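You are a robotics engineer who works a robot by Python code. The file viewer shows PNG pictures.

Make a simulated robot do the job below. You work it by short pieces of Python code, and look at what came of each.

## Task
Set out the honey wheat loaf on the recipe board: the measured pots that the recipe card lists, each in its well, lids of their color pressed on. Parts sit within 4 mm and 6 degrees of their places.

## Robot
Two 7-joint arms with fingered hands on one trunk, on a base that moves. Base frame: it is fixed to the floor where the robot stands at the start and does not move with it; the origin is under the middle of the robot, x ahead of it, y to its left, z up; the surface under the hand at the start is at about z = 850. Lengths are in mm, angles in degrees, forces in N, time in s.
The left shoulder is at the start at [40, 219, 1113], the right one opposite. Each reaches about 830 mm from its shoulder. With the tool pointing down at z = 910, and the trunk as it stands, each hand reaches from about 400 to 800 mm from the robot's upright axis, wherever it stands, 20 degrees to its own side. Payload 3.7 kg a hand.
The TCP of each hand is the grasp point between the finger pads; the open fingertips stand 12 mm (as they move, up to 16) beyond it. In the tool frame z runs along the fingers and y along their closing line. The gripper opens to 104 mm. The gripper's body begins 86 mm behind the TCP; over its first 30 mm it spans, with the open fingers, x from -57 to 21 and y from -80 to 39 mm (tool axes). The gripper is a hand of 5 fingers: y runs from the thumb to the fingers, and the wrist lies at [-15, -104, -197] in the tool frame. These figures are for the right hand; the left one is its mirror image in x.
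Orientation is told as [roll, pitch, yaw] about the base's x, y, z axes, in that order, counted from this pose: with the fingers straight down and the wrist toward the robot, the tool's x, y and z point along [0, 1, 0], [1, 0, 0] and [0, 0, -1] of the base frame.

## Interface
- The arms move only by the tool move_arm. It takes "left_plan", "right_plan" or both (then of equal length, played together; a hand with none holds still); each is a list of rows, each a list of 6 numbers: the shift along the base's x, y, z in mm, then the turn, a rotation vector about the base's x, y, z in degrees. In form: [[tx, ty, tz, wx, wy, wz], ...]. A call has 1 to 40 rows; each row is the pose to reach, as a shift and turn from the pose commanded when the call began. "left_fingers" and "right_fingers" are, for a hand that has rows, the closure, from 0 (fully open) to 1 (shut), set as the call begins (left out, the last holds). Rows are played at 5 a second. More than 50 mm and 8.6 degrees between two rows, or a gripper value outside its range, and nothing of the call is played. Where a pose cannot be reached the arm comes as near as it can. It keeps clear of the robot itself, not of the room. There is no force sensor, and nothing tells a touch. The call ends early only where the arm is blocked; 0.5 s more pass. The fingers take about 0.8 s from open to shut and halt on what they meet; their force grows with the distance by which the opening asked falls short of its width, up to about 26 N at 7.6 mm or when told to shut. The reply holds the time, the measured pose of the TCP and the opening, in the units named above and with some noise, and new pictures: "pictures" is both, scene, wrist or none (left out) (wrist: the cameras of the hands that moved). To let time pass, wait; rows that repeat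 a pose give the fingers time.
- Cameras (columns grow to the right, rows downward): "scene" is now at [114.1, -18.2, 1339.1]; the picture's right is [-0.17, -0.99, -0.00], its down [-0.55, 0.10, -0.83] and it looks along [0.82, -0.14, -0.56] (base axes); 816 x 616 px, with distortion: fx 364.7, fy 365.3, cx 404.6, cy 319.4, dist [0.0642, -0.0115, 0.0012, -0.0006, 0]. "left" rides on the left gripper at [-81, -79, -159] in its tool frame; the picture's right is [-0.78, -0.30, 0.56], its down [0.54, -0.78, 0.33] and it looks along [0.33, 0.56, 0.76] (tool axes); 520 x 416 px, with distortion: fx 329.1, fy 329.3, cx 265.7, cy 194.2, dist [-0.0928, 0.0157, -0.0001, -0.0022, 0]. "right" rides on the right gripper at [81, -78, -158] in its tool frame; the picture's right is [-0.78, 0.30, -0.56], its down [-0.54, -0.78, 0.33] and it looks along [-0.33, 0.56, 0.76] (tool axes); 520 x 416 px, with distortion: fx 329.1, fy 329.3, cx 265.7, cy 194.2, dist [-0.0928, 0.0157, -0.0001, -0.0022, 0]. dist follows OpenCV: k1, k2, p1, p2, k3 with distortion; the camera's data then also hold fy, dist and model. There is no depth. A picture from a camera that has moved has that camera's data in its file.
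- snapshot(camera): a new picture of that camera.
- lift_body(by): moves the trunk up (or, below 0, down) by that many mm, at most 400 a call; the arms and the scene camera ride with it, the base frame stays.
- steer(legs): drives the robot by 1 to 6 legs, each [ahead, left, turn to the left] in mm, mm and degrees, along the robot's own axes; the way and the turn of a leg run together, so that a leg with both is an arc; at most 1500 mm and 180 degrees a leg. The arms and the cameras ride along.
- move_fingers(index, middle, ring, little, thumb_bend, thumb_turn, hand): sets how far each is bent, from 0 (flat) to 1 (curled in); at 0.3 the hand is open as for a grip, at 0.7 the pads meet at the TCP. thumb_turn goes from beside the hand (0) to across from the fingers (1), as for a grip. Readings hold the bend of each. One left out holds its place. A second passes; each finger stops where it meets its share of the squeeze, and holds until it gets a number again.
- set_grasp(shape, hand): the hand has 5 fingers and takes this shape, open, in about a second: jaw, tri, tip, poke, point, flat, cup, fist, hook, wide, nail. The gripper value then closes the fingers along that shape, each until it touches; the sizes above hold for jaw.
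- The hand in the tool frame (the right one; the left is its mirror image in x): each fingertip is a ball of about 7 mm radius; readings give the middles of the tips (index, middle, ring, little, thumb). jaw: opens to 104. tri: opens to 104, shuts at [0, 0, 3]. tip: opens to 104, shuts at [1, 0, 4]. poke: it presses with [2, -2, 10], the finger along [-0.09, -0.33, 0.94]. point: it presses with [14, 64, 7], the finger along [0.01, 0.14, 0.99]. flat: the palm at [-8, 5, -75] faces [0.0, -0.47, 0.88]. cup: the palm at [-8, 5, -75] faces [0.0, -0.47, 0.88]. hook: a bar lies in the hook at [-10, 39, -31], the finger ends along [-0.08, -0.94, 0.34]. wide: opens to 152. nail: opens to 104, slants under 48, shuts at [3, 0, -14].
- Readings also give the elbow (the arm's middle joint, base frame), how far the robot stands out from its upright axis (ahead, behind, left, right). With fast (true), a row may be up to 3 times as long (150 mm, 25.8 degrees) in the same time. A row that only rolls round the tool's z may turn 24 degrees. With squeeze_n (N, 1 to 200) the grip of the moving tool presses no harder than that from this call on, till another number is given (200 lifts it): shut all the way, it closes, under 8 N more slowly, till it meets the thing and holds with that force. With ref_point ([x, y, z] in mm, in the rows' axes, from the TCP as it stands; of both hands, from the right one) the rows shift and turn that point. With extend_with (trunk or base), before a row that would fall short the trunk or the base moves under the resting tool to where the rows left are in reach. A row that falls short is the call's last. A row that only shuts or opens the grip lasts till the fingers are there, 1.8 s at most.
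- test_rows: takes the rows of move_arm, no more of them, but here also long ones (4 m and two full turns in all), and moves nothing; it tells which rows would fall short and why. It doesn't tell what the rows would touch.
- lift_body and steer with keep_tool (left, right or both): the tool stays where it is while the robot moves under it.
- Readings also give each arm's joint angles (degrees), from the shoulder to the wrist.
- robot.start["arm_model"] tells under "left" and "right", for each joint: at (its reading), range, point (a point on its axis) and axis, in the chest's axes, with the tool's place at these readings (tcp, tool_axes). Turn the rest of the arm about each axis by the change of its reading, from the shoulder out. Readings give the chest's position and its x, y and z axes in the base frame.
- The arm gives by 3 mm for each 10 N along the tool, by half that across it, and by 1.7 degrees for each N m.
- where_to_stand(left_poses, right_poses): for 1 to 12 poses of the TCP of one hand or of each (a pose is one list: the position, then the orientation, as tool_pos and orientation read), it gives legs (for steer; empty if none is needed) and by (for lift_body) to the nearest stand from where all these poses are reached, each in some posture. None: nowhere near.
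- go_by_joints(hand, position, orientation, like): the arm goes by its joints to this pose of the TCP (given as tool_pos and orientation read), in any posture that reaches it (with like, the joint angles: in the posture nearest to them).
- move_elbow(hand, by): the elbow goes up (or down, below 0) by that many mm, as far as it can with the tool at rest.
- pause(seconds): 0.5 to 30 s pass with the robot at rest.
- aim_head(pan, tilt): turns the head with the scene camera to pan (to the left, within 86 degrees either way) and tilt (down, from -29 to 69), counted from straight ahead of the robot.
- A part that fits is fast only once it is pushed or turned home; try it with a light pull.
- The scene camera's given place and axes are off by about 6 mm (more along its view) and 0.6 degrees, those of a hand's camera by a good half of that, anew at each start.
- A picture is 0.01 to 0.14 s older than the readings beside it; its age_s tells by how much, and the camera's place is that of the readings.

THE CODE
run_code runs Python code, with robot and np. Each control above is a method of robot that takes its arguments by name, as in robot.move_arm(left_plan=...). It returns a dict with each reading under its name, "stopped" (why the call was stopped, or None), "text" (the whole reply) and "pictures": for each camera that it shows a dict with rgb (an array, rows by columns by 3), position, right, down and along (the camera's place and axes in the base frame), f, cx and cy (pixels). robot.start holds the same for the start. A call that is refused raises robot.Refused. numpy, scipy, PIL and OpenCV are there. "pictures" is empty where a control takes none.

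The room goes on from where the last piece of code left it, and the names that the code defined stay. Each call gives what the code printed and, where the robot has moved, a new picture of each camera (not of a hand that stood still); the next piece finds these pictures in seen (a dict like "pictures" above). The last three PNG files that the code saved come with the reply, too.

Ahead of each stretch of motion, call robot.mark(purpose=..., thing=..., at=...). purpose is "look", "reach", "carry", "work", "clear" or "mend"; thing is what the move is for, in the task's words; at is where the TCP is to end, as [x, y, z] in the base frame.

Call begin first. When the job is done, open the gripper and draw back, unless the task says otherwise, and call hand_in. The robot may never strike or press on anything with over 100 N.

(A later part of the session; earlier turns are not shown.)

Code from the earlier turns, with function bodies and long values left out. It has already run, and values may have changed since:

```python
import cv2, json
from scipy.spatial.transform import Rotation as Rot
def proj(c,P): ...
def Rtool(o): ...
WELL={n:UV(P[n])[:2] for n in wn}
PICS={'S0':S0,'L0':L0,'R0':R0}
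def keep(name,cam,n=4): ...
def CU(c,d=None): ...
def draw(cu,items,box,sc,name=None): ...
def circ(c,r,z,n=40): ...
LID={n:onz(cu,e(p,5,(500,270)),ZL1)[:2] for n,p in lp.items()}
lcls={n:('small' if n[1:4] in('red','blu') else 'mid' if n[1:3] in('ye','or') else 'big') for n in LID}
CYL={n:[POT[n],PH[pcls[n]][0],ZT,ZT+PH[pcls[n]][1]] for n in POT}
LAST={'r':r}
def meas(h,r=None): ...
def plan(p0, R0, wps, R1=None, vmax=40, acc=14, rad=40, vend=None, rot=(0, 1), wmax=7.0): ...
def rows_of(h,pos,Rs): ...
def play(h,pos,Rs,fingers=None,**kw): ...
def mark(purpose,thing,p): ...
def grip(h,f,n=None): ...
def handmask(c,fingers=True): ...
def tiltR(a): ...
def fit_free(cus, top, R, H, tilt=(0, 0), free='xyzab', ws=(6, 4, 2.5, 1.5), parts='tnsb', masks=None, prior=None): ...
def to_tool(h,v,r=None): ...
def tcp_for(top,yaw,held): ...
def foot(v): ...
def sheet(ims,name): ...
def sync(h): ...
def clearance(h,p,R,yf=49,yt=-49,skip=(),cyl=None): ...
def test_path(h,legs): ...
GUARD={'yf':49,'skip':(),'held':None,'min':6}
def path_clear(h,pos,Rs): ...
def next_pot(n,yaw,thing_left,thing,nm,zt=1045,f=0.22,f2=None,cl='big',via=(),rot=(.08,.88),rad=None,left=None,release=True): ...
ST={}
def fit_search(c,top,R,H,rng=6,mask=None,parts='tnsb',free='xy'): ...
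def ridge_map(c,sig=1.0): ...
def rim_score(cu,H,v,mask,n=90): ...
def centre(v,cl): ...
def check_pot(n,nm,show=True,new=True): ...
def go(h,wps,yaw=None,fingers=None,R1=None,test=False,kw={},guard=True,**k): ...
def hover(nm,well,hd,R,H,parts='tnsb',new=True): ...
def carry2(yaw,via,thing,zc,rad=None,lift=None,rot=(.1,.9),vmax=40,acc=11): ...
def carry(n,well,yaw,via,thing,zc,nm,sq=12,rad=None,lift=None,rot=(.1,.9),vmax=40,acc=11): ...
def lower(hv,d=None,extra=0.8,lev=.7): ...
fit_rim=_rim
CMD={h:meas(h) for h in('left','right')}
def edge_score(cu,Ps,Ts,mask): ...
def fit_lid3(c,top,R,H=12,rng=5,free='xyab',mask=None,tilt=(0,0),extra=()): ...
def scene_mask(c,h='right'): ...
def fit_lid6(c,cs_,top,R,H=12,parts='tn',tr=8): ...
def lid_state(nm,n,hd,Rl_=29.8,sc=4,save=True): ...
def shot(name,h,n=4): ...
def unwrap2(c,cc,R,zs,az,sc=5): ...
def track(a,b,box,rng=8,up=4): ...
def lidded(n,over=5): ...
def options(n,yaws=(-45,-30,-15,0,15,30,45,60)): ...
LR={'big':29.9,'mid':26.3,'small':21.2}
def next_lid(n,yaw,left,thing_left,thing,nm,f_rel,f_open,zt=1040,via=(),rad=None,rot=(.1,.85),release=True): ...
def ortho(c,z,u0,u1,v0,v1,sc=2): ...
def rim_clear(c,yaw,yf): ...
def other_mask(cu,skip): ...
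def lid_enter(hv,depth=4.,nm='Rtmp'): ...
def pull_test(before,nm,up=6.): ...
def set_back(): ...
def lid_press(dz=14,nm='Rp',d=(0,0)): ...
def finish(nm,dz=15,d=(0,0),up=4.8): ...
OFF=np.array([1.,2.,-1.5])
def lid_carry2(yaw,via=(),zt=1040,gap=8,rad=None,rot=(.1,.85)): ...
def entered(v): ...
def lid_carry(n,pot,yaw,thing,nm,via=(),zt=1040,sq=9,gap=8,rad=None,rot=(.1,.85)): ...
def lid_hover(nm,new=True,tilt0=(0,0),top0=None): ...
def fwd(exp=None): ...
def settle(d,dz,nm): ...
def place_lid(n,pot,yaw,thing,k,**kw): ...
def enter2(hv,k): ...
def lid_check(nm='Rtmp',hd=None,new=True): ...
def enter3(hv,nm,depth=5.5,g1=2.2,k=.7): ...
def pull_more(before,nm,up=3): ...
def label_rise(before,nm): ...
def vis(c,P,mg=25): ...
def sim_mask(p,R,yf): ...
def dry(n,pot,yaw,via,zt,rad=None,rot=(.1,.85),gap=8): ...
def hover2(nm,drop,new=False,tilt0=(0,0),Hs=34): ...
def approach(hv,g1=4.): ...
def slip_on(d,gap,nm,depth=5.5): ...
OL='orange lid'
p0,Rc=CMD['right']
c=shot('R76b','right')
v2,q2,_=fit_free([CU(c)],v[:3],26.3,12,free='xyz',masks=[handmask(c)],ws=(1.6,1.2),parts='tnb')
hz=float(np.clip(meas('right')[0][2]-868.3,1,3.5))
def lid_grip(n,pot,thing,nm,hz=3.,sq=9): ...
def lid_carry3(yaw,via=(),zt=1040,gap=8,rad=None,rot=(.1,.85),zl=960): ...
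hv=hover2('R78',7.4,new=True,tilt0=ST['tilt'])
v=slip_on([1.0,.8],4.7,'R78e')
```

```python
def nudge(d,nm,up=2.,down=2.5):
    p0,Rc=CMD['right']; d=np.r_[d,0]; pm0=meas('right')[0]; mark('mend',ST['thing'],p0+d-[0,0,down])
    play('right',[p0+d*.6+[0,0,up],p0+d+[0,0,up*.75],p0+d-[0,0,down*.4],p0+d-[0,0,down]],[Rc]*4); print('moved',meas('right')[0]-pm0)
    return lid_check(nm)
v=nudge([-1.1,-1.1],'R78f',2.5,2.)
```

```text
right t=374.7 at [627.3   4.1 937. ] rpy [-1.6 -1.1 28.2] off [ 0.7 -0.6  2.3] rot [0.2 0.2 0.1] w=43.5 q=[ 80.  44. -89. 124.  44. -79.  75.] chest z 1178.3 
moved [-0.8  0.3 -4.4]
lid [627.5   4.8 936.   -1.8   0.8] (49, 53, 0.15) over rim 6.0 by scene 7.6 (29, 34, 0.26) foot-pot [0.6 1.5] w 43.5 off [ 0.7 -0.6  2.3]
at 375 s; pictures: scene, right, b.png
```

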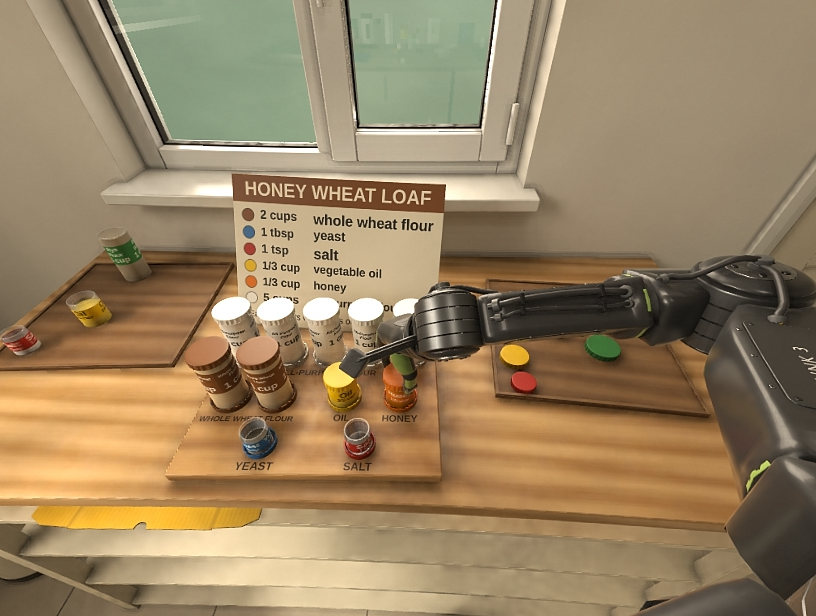

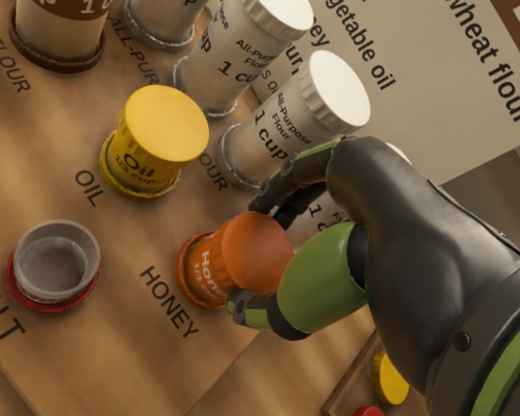

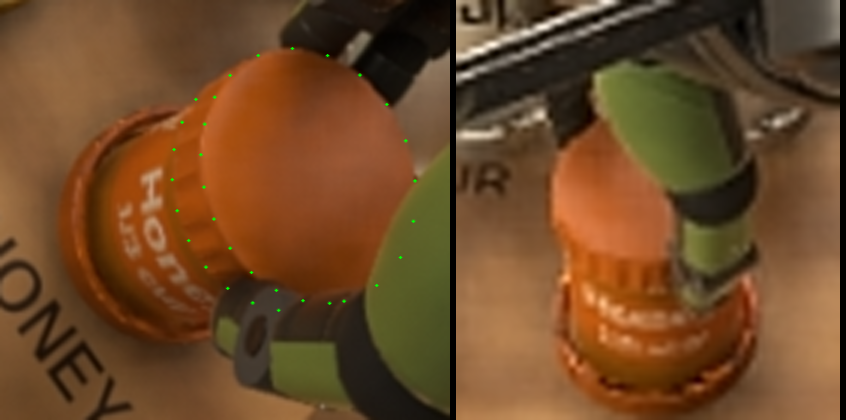

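```python
ok=finish('R79',dz=14,up=6.5); out=label_rise('R78f','R79u')
```

```text
right t=375.8 at [626.9   4.5 933.1] rpy [-1.5 -1.7 28.3] off [ 0.3 -0.2 12.4] rot [ 0.5 -0.2  0.3] w=41.3 q=[ 79.  44. -89. 124.  42. -78.  75.] chest z 1179.4 
sank 3.9 of 14
lid [626.2   4.  934.1  -1.3   1.4] (41, 48, 0.14) over rim 4.1 by scene 4.0 (21, 28, 0.3) foot-pot [-0.9  0.8] w 41.3 off [ 0.3 -0.2 12.4]
right t=376.9 at [624.8   4.6 941.3] rpy [-1.6 -1.2 28.3] off [-1.8 -0.   1.7] rot [0.2 0.1 0.2] w=40.2 q=[ 80.  44. -88. 125.  44. -80.  74.] chest z 1178.8 
hand rose 8.2 label rose [('s', 5.8, 0.93), ('hand', 7.0, 0.97)]
fast
label rose [('s', 5.4, 0.9), ('hand', 6.6, 0.95)]
at 377 s; pictures: scene, right, b.png, c.png
```

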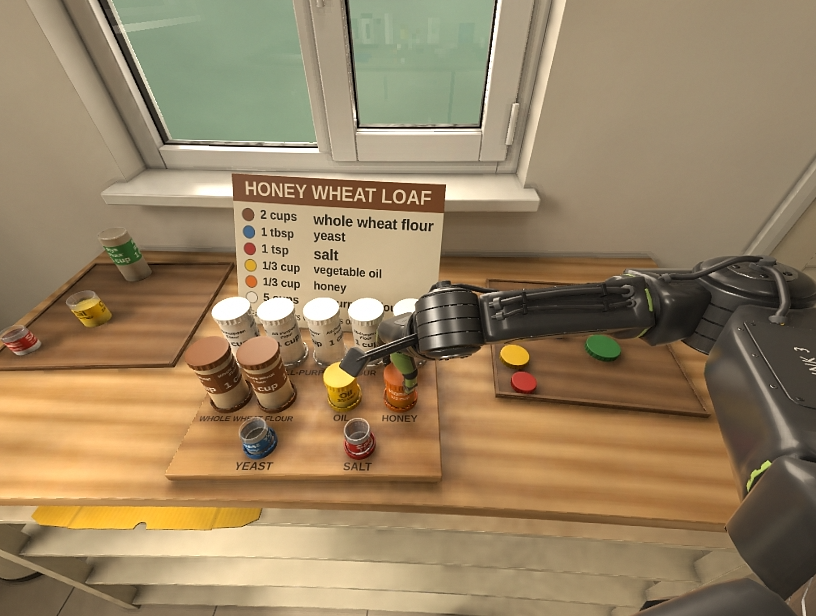

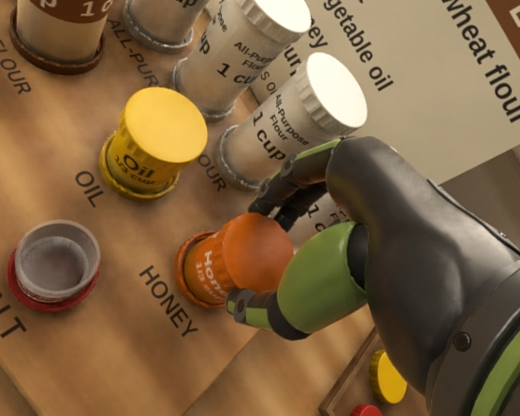

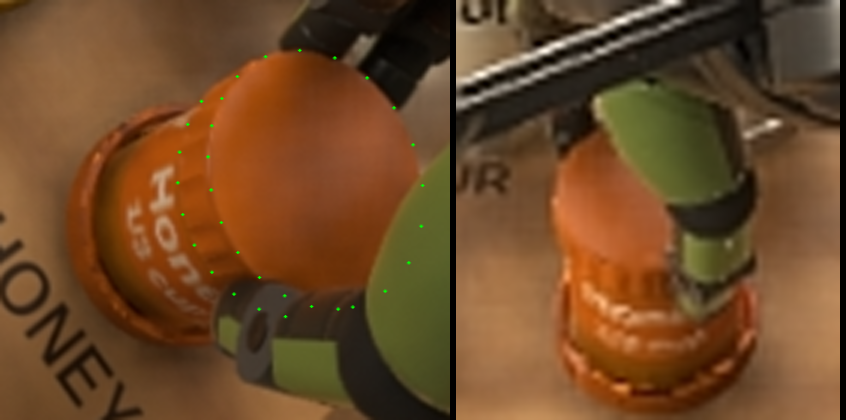

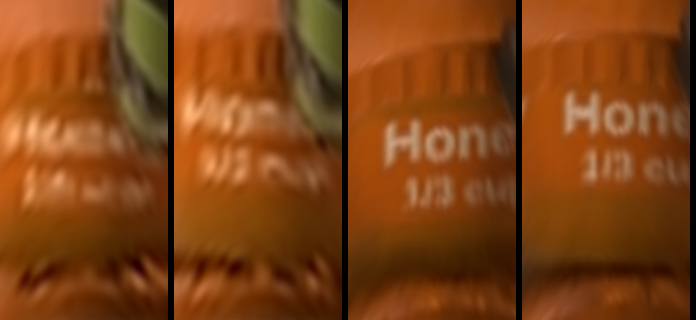

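```python
ims=[draw(CU(PICS[n]),[],(165,205,295,325),4) for n in ('R78f','R79u')]
cs=CU(PICS['R79us']); q0=proj(cs,[*CYL['honey'][0],900])[0].astype(int)
ims+=[draw(CU(PICS[n]),[],(q0[0]-25,q0[1]-35,q0[0]+25,q0[1]+25),8) for n in ('R78fs','R79us')]
sheet(ims,'a.png'); print(WELL)
```

```text
{'w1': array([715.6, 291.8]), 'w2': array([717.1, 215.8]), 'w3': array([718.4, 139.9]), 'w4': array([720. ,  63.8]), 'w5': array([721.2, -12.1]), 'ww1': array([621.2, 290.2]), 'ww2': array([622.6, 214.3]), 'oil': array([625.3,  98.1]), 'honey': array([626.8,   2.9]), 'yeast': array([537.4, 212.7]), 'salt': array([539.6,  60.5])}
at 377 s; pictures: a.png
```

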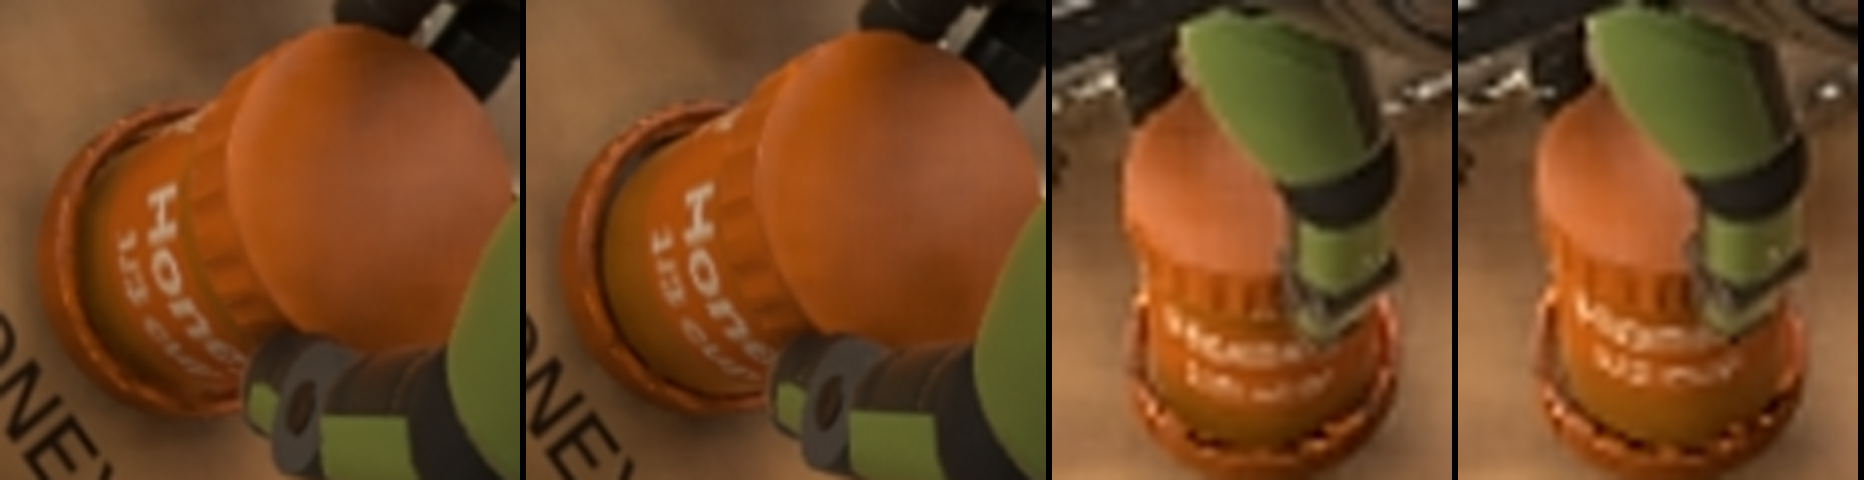

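```python
print(ST['zrest']); options('Lred_b',(0,15,30,45))
for y in (25,30,40,90,100): print(y,robot.test_rows(right_plan=rows_of('right',np.array([[540,60,980],[540,60,905]]),[Rtool([0,0,y])]*2))['text'][:80].replace('\n',' '))
set_back()
RL='red lid'
ZG=868.5
v,h=next_lid('Lred_b',18,'honey',OL,RL,'R80',.4,.45,zt=1005,via=[(660,-140,1000)])
```

```text
934.3000000000001
Lred_b [(0, 33.6, 19.4), (15, 37.9, 18.9), (30, 44.9, 20.8), (45, 53.7, 25.0)]
25 every row is in reach right fingertips at the last pose, as now bent (base frame
30 every row is in reach right fingertips at the last pose, as now bent (base frame
40 every row is in reach right fingertips at the last pose, as now bent (base frame
90 every row is in reach right fingertips at the last pose, as now bent (base frame
100 every row is in reach right fingertips at the last pose, as now bent (base frame
right t=377.6 at [625.8   3.6 936.6] rpy [-1.5 -1.2 28.3] off [-0.8 -1.   3.3] rot [0.3 0.2 0.2] w=40.2 q=[ 80.  44. -88. 125.  43. -80.  75.] chest z 1178.9 
right t=378.9 at [625.5   3.4 936.4] rpy [-1.6 -1.3 28.1] off [-1.1 -1.3  3.1] rot [0.2 0.1 0. ] w=62.1 q=[ 80.  44. -88. 125.  44. -80.  74.] chest z 1178.9 
tips [[9.8, 39.1, 4.7], [-8.7, 38.6, 3.4], [-0.5, -38.8, 2.8]]
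nearest ('on_w5', 17.7, 4)
right t=384.0 at [ 907.8 -327.   870.1] rpy [-0.2  0.  18.3] off [-0.1 -2.   1.6] rot [-0.2 -0.1  0.3] w=56.4 q=[ 70.  56. -76.  50.  89. -43. -10.] chest z 1184.8 
Lred_b seen [ 908.2 -325. ] model [ 907.9 -325. ] (76, 84, 0.18) in tool [1.8 1.1 1.6]
at 384 s; pictures: scene, right, c.png
```

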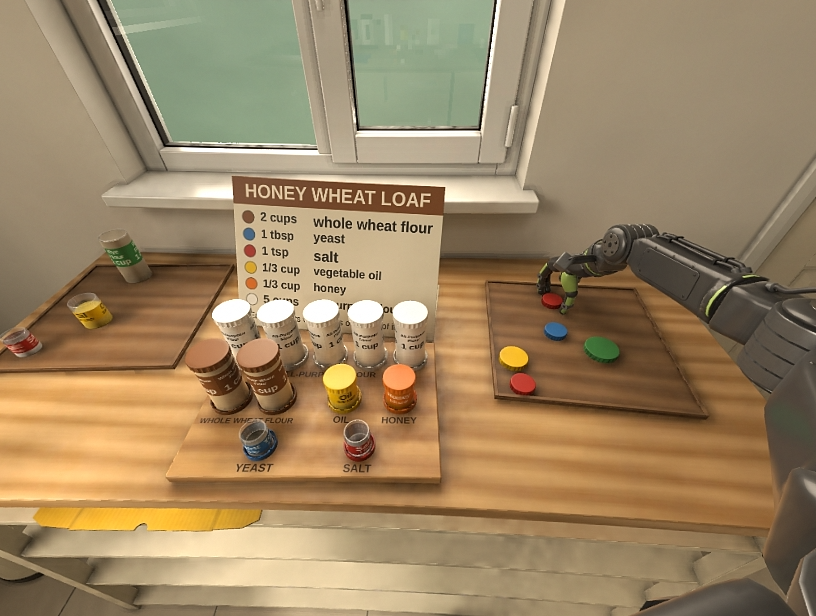

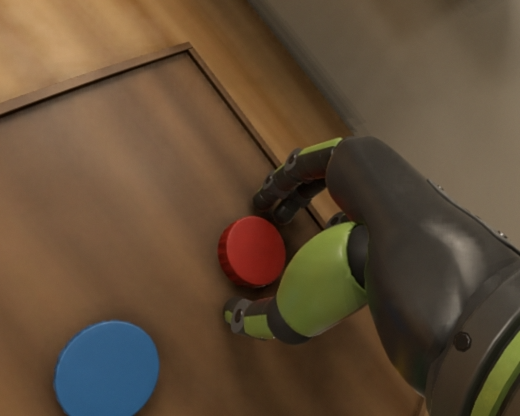

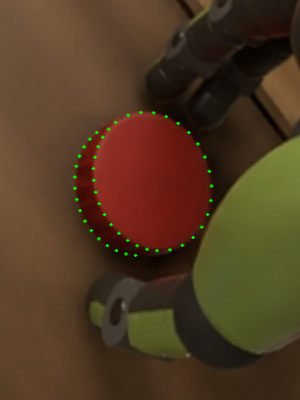

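```python
keep('S80','scene',8)
RES={}
for pot,names in (('salt',['R77','R78','R78e','R78f','R79','R79u']),('yeast',['R70','R70e','R70f','R71','R71u','R71v'])):
    cc,Rp,z0,z1=CYL[pot]; out=[]; ims=[]
    for nm in names:
        c=PICS[nm]; cu=CU(c)
        v,q,g=fit_free([cu],[cc[0],cc[1],z1],Rp,20,free='xy',masks=[handmask(c)],ws=(3.5,2,1.3),parts='t')
        v2,q2,g2=fit_free([cu],v[:3],Rp,20,free='xyr',masks=[handmask(c)],ws=(1.5,1.2),parts='tn')
        print(pot,nm,v[:2],q,v2[[0,1,5]],q2); out.append(v[:2])
        q0=proj(cu,v[:3])[0].astype(int); x0=max(q0[0]-55,0)
        if len(ims)<3: ims.append(draw(cu,[(circ(v[:2],Rp,z1)[::2],(0,255,0))],(x0,q0[1]-50,x0+110,q0[1]+55),4))
    print(pot,np.mean(out,0),np.std(out,0)); RES[pot]=np.mean(out,0); sheet(ims,'a.png' if pot=='salt' else 'b.png')
    print('scene',fit_rim([PICS['S80']],[cc[0],cc[1],z1],Rp-1,rng=2),fit_rim([PICS['S72']],[cc[0],cc[1],z1],Rp-1,rng=2))
cs=CU(PICS['S80']); draw(cs,[],(170,290,450,480),4,'c.png');
```

```text
salt R77 [539.8  61. ] (32, 32, 0.08) [540.   61.2  18.7] (46, 58, 0.19)
salt R78 [537.9  61.1] (16, 25, 0.31) [537.6  61.7  18.5] (46, 56, 0.2)
salt R78e [538.3  60.6] (12, 23, 0.5) [538.   61.1  18.6] (25, 44, 0.45)
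salt R78f [538.4  61.1] (19, 29, 0.24) [538.5  61.1  18.8] (31, 43, 0.26)
salt R79 [538.1  60.8] (22, 29, 0.14) [538.   60.5  19.1] (40, 52, 0.17)
salt R79u [538.6  61.3] (18, 28, 0.21) [538.5  61.9  18.5] (51, 58, 0.18)
salt [538.5  61. ] [0.6 0.2]
scene (array([540.1,  61.9, 915.5,  17.9]), np.float64(0.99)) (array([540.3,  62.2, 915.5,  17.9]), np.float64(0.99))
yeast R70 [538.2 214.9] (32, 32, 0.05) [538.4 214.7  18.8] (49, 58, 0.13)
yeast R70e [536.9 213.5] (30, 32, 0.08) [537.1 213.3  18.7] (47, 55, 0.16)
yeast R70f [536.6 214.5] (32, 32, 0.06) [536.5 214.6  19. ] (41, 52, 0.14)
yeast R71 [535.3 213.9] (32, 32, 0.08) [535.3 214.   19. ] (44, 57, 0.16)
yeast R71u [535.9 215.7] (28, 32, 0.06) [536.  215.6  18.8] (48, 55, 0.2)
yeast R71v [536.1 213.5] (31, 32, 0.08) [536.4 213.3  18.6] (45, 56, 0.1)
yeast [536.5 214.3] [0.9 0.8]
scene (array([537.9, 213.9, 915.5,  17.9]), np.float64(0.96)) (array([537.9, 214. , 915.5,  17.9]), np.float64(0.96))
at 384 s; pictures: a.png, b.png, c.png
```

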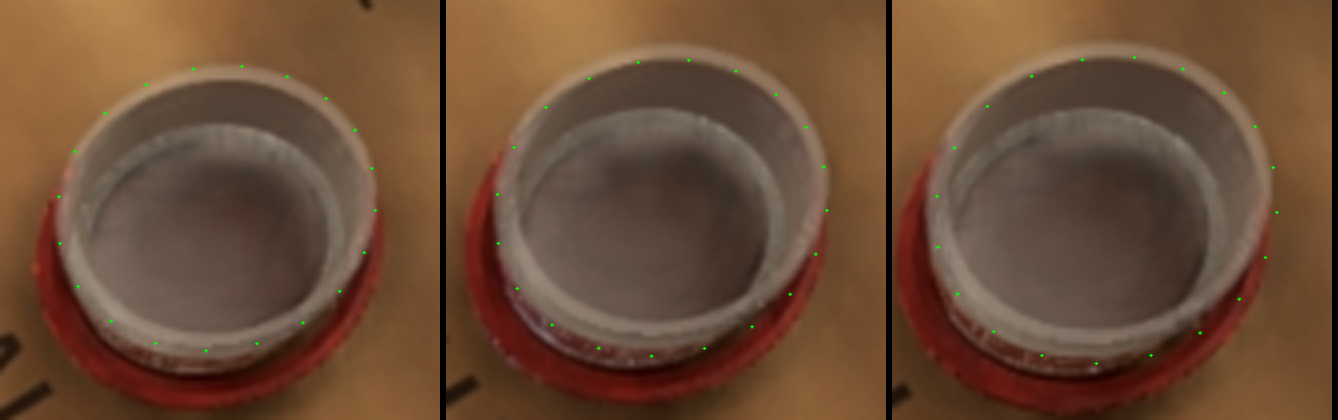

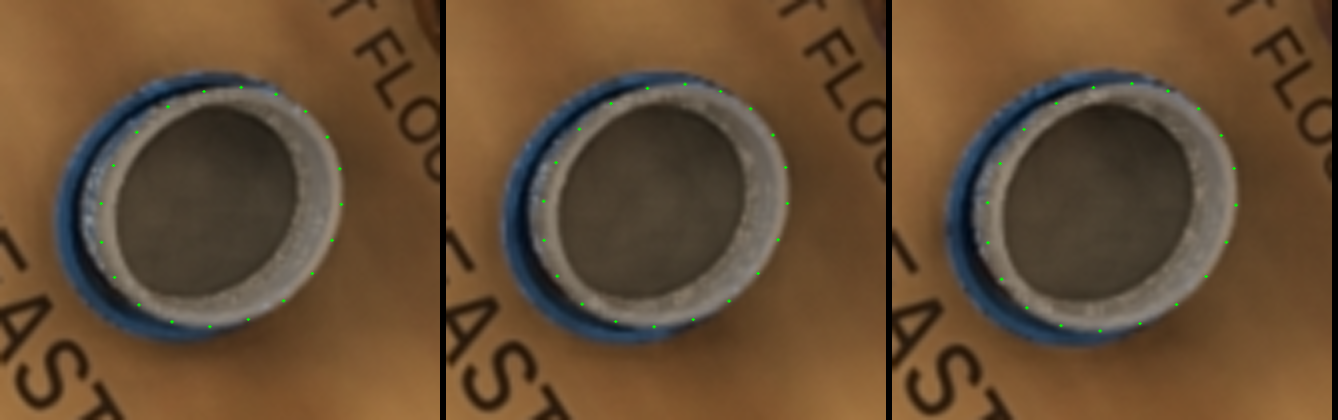

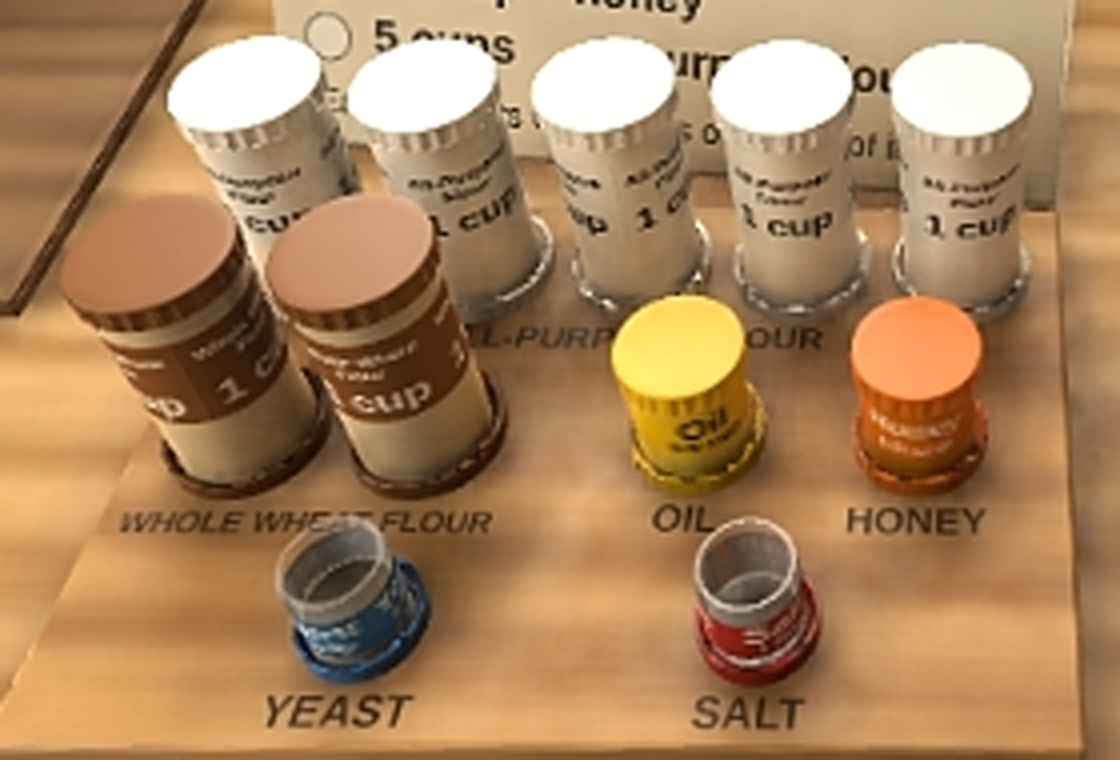

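```python
CYL['salt'][0]=np.array([540.,61.6]); CYL['yeast'][0]=np.array([537.,214.1])
cs=CU(PICS['S80']); A=[]
for pot,xy in (('salt',(540.1,61.9)),('yeast',(537.9,213.9))):
    cc,Rp,z0,z1=CYL[pot]
    vl,ql,_=fit_free([cs],[*xy,z1-10],Rp,30,free='z',ws=(2.5,1.3),parts='n'); print(pot,'label top under rim',z1-vl[2],ql)
    d=cs['position'][:2]-cc; az=np.degrees(np.arctan2(d[1],d[0]))
    im=unwrap2(PICS['S80'],np.array(xy),Rp,(z1-45,z1+10),(az-60,az+60),7).copy()
    for z in (0,10,20,30): cv2.line(im,(0,(10+z)*7),(im.shape[1],(10+z)*7),(0,255,0),1)
    A.append(im)
sheet(A,'b.png')
dry('Lred_b','salt',30,[(600,-130,975)],975)
lid_grip('Lred_b','salt',RL,'R81',hz=1.8)
lid_carry3(30,[(600,-130,975)],975,gap=9)
hv=hover2('R81',10,new=True,Hs=32)
```

```text
salt label top under rim 10.053627147761176 (28, 31, 0.17)
yeast label top under rim 9.680121000207464 (29, 32, 0.1)
22 ('on_oil', 23.9, 21) every row is in reach
right fingertips at the last pose, as now bent (
right t=384.7 at [ 907.4 -326.7  869.3] rpy [-0.2  0.  18.3] off [-0.5 -1.7  0.8] rot [-0.2 -0.1  0.3] w=44.7 q=[ 70.  56. -76.  49.  89. -43. -10.] chest z 1184.9 
tips [[9.1, 28.0, 4.2], [-8.5, 28.3, 3.5], [0.7, -30.7, 2.8]]
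gripped [ 909.6 -325.2  867.5   -0.6   -1.1] (66, 66, 0.08) [0.7 2.6 1.8]
Traceback (most recent call last):
  File "code129", line 12, in <module>
    lid_grip('Lred_b','salt',RL,'R81',hz=1.8)
    ~~~~~~~~^^^^^^^^^^^^^^^^^^^^^^^^^^^^^^^^^
  File "code121", line 9, in lid_grip
    if abs(r['right_width']-(2*Rl-5))>5.5 or np.hypot(*v[3:5])>5: raise RuntimeError('odd grip')
                                                                  ^^^^^^^^^^^^^^^^^^^^^^^^^^^^^^
RuntimeError: odd grip
at 385 s; pictures: scene, right, b.png
```

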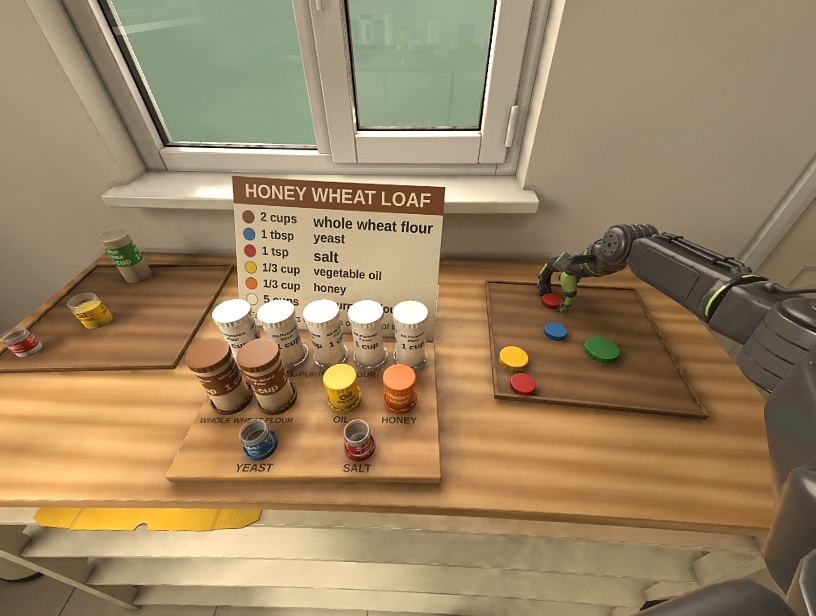

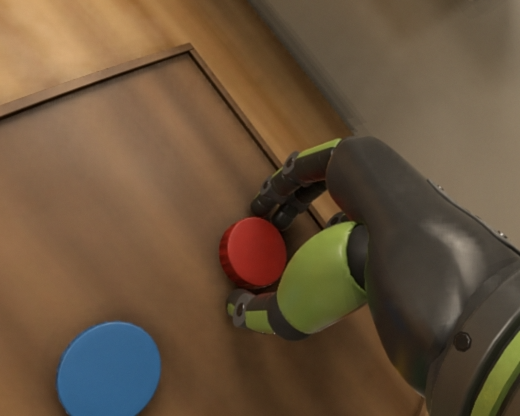

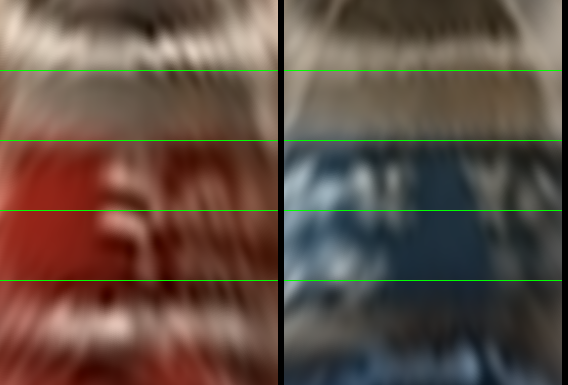

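```python
p0,Rc=CMD['right']; r=play('right',[p0+[0,0,1]]*2,[Rc]*2,1,squeeze_n=9); print('tips',[r['right_fingertips'][i] for i in(0,1,4)])
cg=shot('R81g','right',3); p,R=meas('right'); hz=float(np.clip(p[2]-868.2,1,3)); v,q,g=fit_lid3(cg,p+R@np.array([0,0,hz]),21.2,rng=4); hd=to_tool('right',v)[0]; print('gripped',v[:5],q,hd)
ST['hd']=np.array([hd[0]*.7+.3,hd[1]*.5+.3,hz])
if r['right_width']<41 and np.hypot(*v[3:5])<5:
    lid_carry3(30,[(600,-130,975)],975,gap=9)
    hv=hover2('R81',10,new=True,Hs=32)
```

```text
right t=385.6 at [ 907.2 -326.4  869.1] rpy [-0.2  0.  18.3] off [-0.7 -1.4 -0.4] rot [-0.2 -0.1  0.3] w=37.1 q=[ 70.  56. -76.  50.  89. -43.  -9.] chest z 1184.8 
tips [[8.6, 24.3, 4.3], [-9.1, 23.2, 4.1], [-0.1, -27.8, 2.7]]
gripped [ 907.6 -326.4  868.1   -0.3    0.7] (59, 59, 0.07) [-0.2  0.4  1. ]
nearest ('on_oil', 19.9, 23)
right t=391.5 at [540.   63.1 937.3] rpy [-0.1  0.2 30.1] off [-0.7 -0.1  1.3] rot [-0.2  0.1  0.1] w=35.3 q=[ 76.  29. -88. 129.  40. -93.  86.] chest z 1186.2 
lid hand [538.9  63.2 936.3  -5.3   2.7] (50, 51, 0.1) scene [539.2  63.1 936.3  -6.    2.4] (28, 30, 0.04) in tool [ 0.6 -0.9  1. ] w 35.3
  pot [540.1  62.3] (42, 46, 0.15) d [1.7 0.2]
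  pot [540.1  61.6] (28, 28, 0.09) d [ 1.4 -0.2]
correction [1.9 0. ] gap 9.3 dz 0.4 tilt [-5.7  2.6] by model [ 1.7 -0.5]
at 392 s; pictures: scene, right, a.png
```

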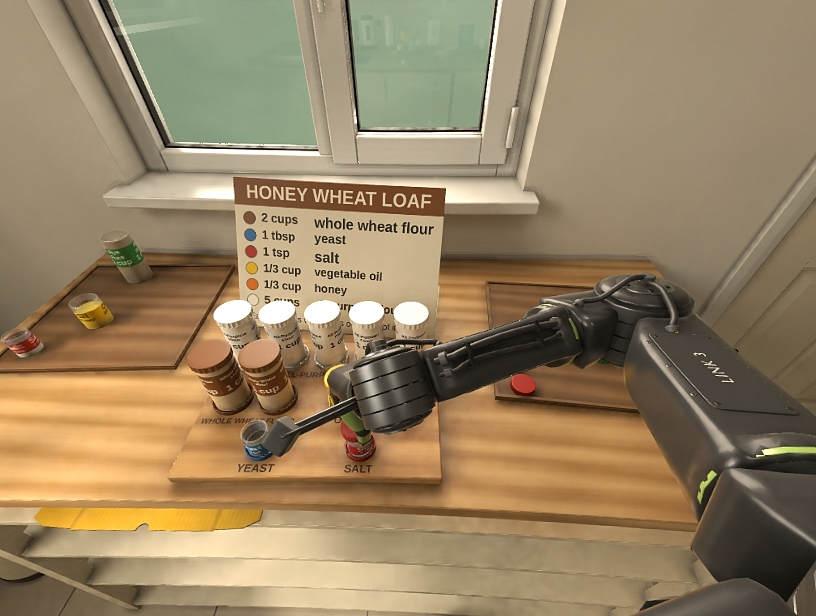

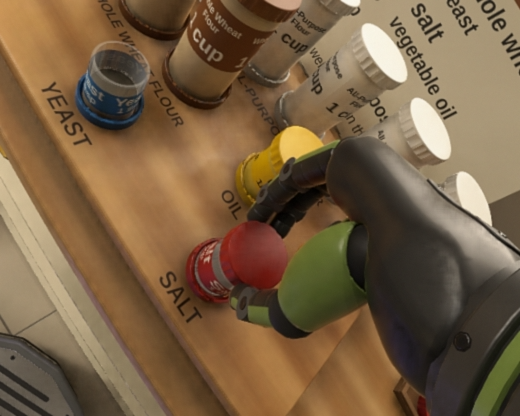

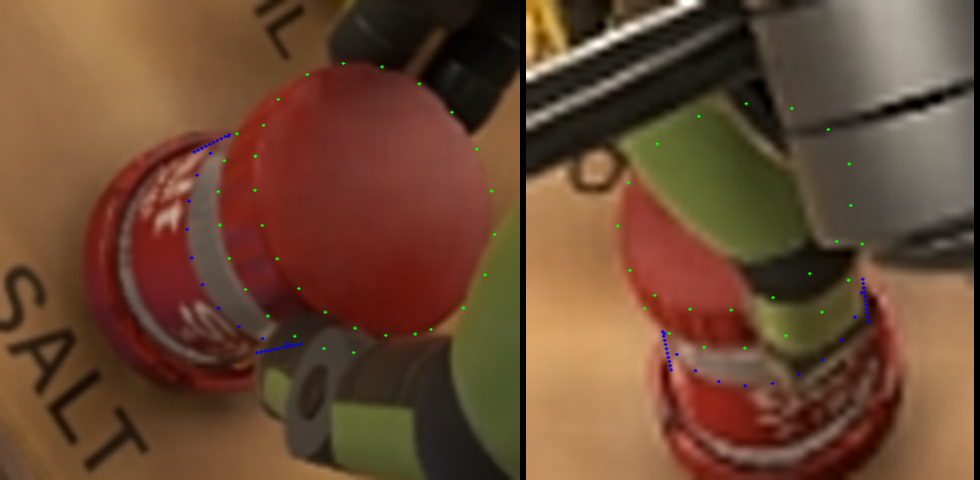

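```python
def approach(hv,g1=4.,k=.85):
    p0,Rc=CMD['right']; pm0=meas('right')[0]; d=np.r_[hv['d'],0]; Rl=np.eye(3); ST['tilt']=hv['tilt']
    if np.hypot(*hv['tilt'])>2.2:
        Rl=tiltR(-k*hv['tilt']); f=foot(hv['v']); d=d+(f+Rl@(pm0-f))-pm0; ST['tilt']=(1-k)*hv['tilt']
    rv=Rot.from_matrix(Rl).as_rotvec(); dz=max(hv['gap']-g1,1.); mark('work',ST['thing'],p0+d-[0,0,hv['gap']+8])
    pos=[p0+d*.6-[0,0,dz*.35],p0+d-[0,0,dz]]; Rs=[Rot.from_rotvec(rv*.6).as_matrix()@Rc,Rl@Rc]
    print(path_clear('right',pos+[pos[-1]-[0,0,14]],Rs+[Rs[-1]]))
    play('right',pos,Rs); print('moved',meas('right')[0]-pm0,'wanted',d,-dz)
hv['tilt']=np.array([-5.4,2.6]); hv['d']=np.array([1.8,0.3]); approach(hv,4.)
hv=hover2('R82',10,new=True,tilt0=ST['tilt'],Hs=32)
```

```text
('on_oil', 15.4, 2)
right t=392.4 at [541.   61.8 932. ] rpy [ 2.9 -4.  30.1] off [-1.  -0.6  1.2] rot [-0.1  0.2  0.2] w=35.3 q=[ 73.  32. -89. 132.  34. -90.  88.] chest z 1186.1 
moved [ 1.1 -1.3 -5.3] wanted [ 1.3 -0.7  0.1] -5.296120056105224
lid hand [540.9  61.3 931.   -0.5   0.1] (50, 52, 0.1) scene [541.7  61.3 931.   -0.6   0.7] (7, 7, 0.02) in tool [-0.4 -0.4  0.9] w 35.3
  pot [538.9  61.6] (26, 46, 0.39) d [-2.   0.4]
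  pot [540.   61.6] (13, 15, 0.11) d [-1.6  0.4]
correction [-2.   0.4] gap 3.6 dz 0.0 tilt [-0.6  0.4] by model [-0.9  0.4]
at 392 s; pictures: scene, right, a.png
```

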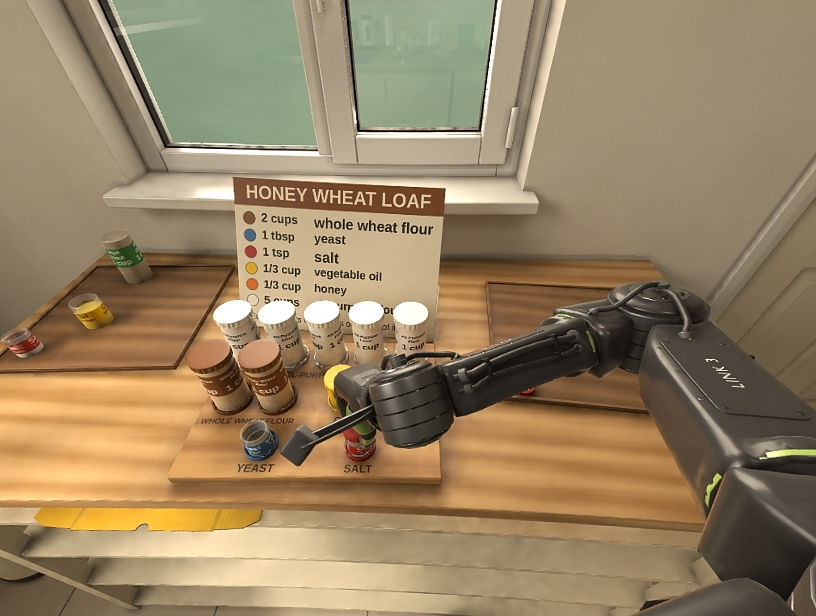

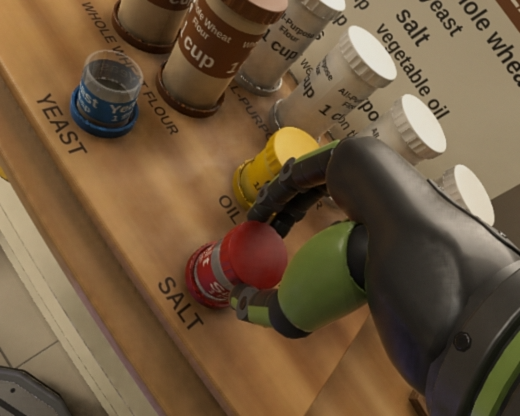

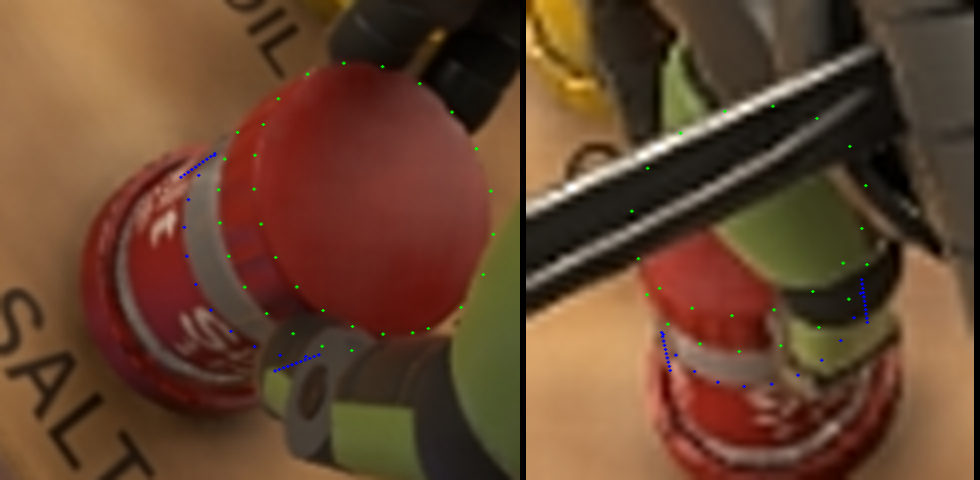

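```python
v=slip_on([-1.35,.6],3.6,'R82e',depth=5.)
```

```text
right t=393.5 at [539.8  61.6 924.3] rpy [ 2.9 -4.  30.1] off [-0.8 -1.4  2.1] rot [-0.1  0.2  0.2] w=35.6 q=[ 72.  31. -90. 132.  32. -89.  88.] chest z 1186.1 
moved [-1.2 -0.2 -7.7] wanted [-1.4  0.6  0. ] -8.6
lid [538.5  63.5 923.3   1.3   0.3] (47, 51, 0.15) over rim 7.8 by scene 4.2 (3, 6, 0.4) foot-pot [-1.6  2.2] w 35.6 off [-0.8 -1.4  2.1]
at 394 s; pictures: scene, right, b.png
```

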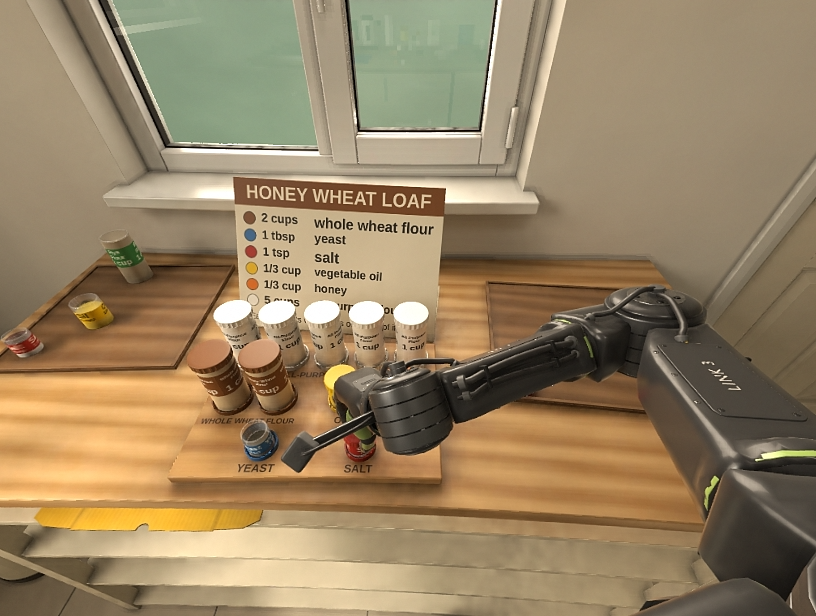

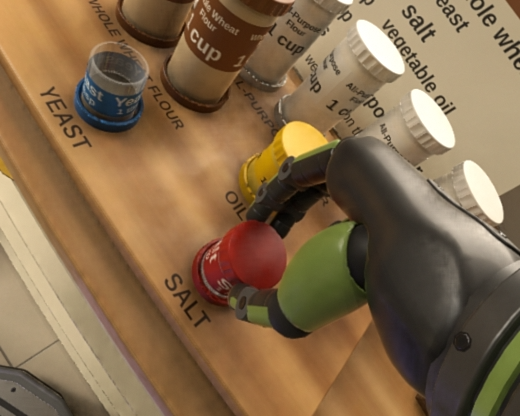

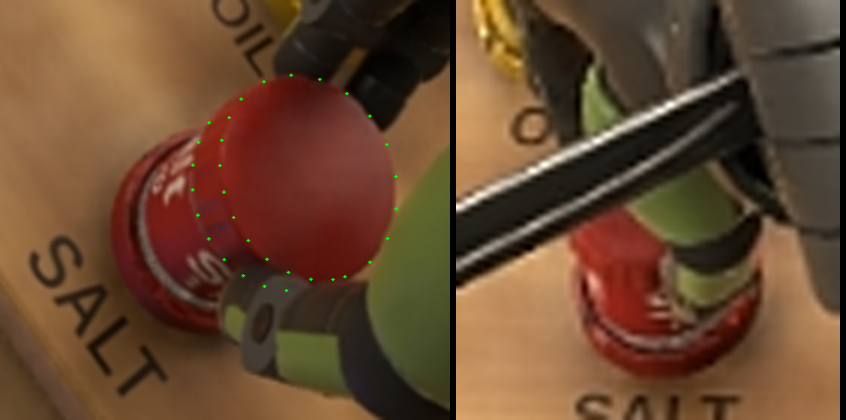

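```python
sheet([draw(CU(PICS[n]),[],(180,205,300,315),5) for n in ('R82','R82e')],'a.png')
for n in ('R81','R82','R82e'):
    c=PICS[n]; cu=CU(c); r=c['read']; print(n,[r['right_fingertips'][i] for i in (0,1,4)])
    cc,Rp,z0,z1=CYL['yeast']; v,q,g=fit_free([cu],[cc[0],cc[1],z1-10],Rp,20,free='xy',masks=[handmask(c)],ws=(3.5,2,1.3),parts='ns'); print(' yeast',v[:2],q)
    cc,Rp,z0,z1=CYL['salt']
    v,q,g=fit_free([cu],[cc[0],cc[1],z1-33],Rp,5,free='xy',masks=[handmask(c)],ws=(3,2,1.3),parts='n'); print(' salt low band',v[:2],q)
cs=CU(PICS['R82s']); q0=proj(cs,[*CYL['salt'][0],900])[0].astype(int)
sheet([draw(CU(PICS[n]),[],(q0[0]-25,q0[1]-30,q0[0]+25,q0[1]+22),9) for n in ('R82s','R82es')],'b.png')
```

```text
R81 [[7.7, 22.9, 3.6], [-9.2, 23.0, 2.5], [-1.5, -27.8, 3.0]]
 yeast [537.7 214.4] (66, 96, 0.22)
 salt low band [539.7  62.2] (27, 32, 0.09)
R82 [[7.7, 22.9, 3.6], [-9.2, 23.0, 2.5], [-1.5, -27.8, 3.0]]
 yeast [537.3 214.8] (71, 95, 0.31)
 salt low band [539.   62.6] (24, 29, 0.08)
R82e [[9.0, 23.0, 3.4], [-9.2, 23.0, 2.5], [-0.2, -28.2, 3.4]]
 yeast [537.  216.3] (69, 95, 0.26)
 salt low band [539.1  61.9] (12, 19, 0.42)
at 394 s; pictures: a.png, b.png
```

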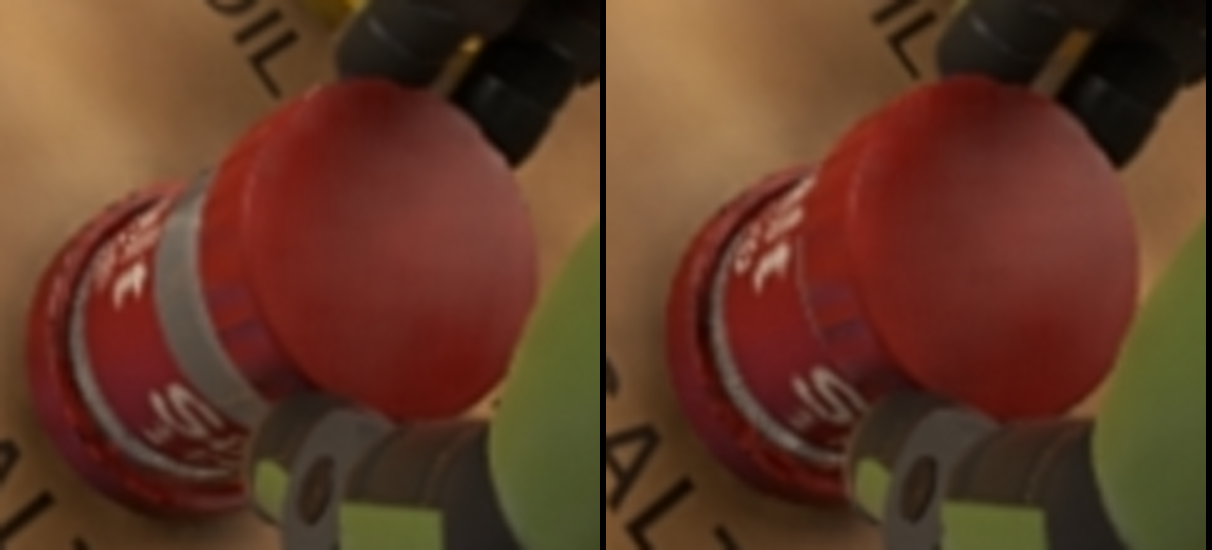

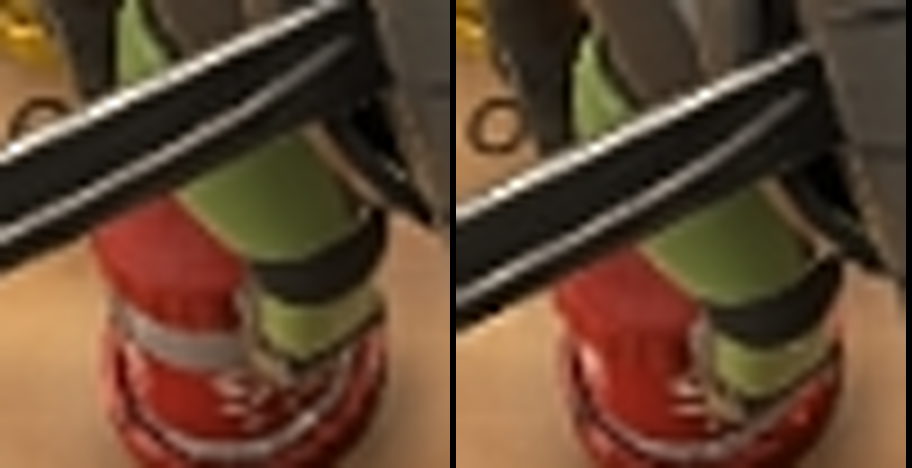

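```python
def label_rise(before,nm):
    pot=ST['pot']; cc,Rp,z0,z1=CYL[pot]; out=[]; ims=[]
    for k in('s',''):
        a,b=PICS[before+k],PICS[nm+k]; cu=CU(a); d=cu['position'][:2]-cc; az=np.degrees(np.arctan2(d[1],d[0])); az=(az-60,az+50)
        A,B=[unwrap2(x,cc,Rp,(z0-8,z1+14),az,5) for x in(a,b)]; ims+=[A,B]
        f=lambda im:cv2.cvtColor(im,cv2.COLOR_RGB2GRAY).astype(np.float32)
        H=z1-z0; r0,r1=int(5*(14+16)),int(5*(14+H-9))
        rr=cv2.matchTemplate(f(B)[r0-40:r1+20],f(A)[r0:r1,20:-50 if k else -20],cv2.TM_CCOEFF_NORMED); y,x=np.unravel_index(rr.argmax(),rr.shape); out.append((k or 'hand',float(40-y)/5,round(float(rr.max()),2)))
    print('label rose',out); sheet([cv2.resize(i,None,fx=1.4,fy=1.4) for i in ims],'c.png'); return out
v=lid_press(14.5,'R83'); print([LAST['r']['right_fingertips'][i] for i in (0,1,4)])
if np.hypot(*v[3:5])<4:
    try: pull_test('R83','R83u',5.8)
    except Exception as e: print(e)
    out=label_rise('R83','R83u'); sheet([draw(CU(PICS[n]),[],(180,205,300,315),4) for n in ('R82e','R83','R83u')],'a.png')
```

```text
right t=394.7 at [539.1  62.2 917.2] rpy [ 3.  -4.2 29.9] off [-1.6 -0.8  9.5] rot [ 0.1  0.1 -0. ] w=32.6 q=[ 71.  32. -90. 131.  30. -88.  88.] chest z 1186.0 
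sank 7.1 of 14.5
lid [541.1  63.5 918.2  -1.2  -1. ] (45, 49, 0.11) over rim 2.7 by scene 0.3 (1, 1, 0.0) foot-pot [1.3 1.7] w 32.6 off [-1.6 -0.8  9.5]
[[10.0, 21.7, 4.3], [-10.2, 22.3, 2.1], [-0.3, -26.6, 3.0]]
right t=395.8 at [539.6  60.9 923.5] rpy [ 3.1 -4.2 30.1] off [-1.  -2.1  0.5] rot [0.2 0.1 0.2] w=31.3 q=[ 72.  32. -89. 132.  32. -89.  88.] chest z 1186.9 
hand rose 6.3 label rose [('s', 4.0, 0.93), ('hand', 3.6, 0.82)]
label rose [('s', 5.0, 0.84), ('hand', 7.8, 0.8)]
at 396 s; pictures: scene, right, b.png, c.png, a.png
```

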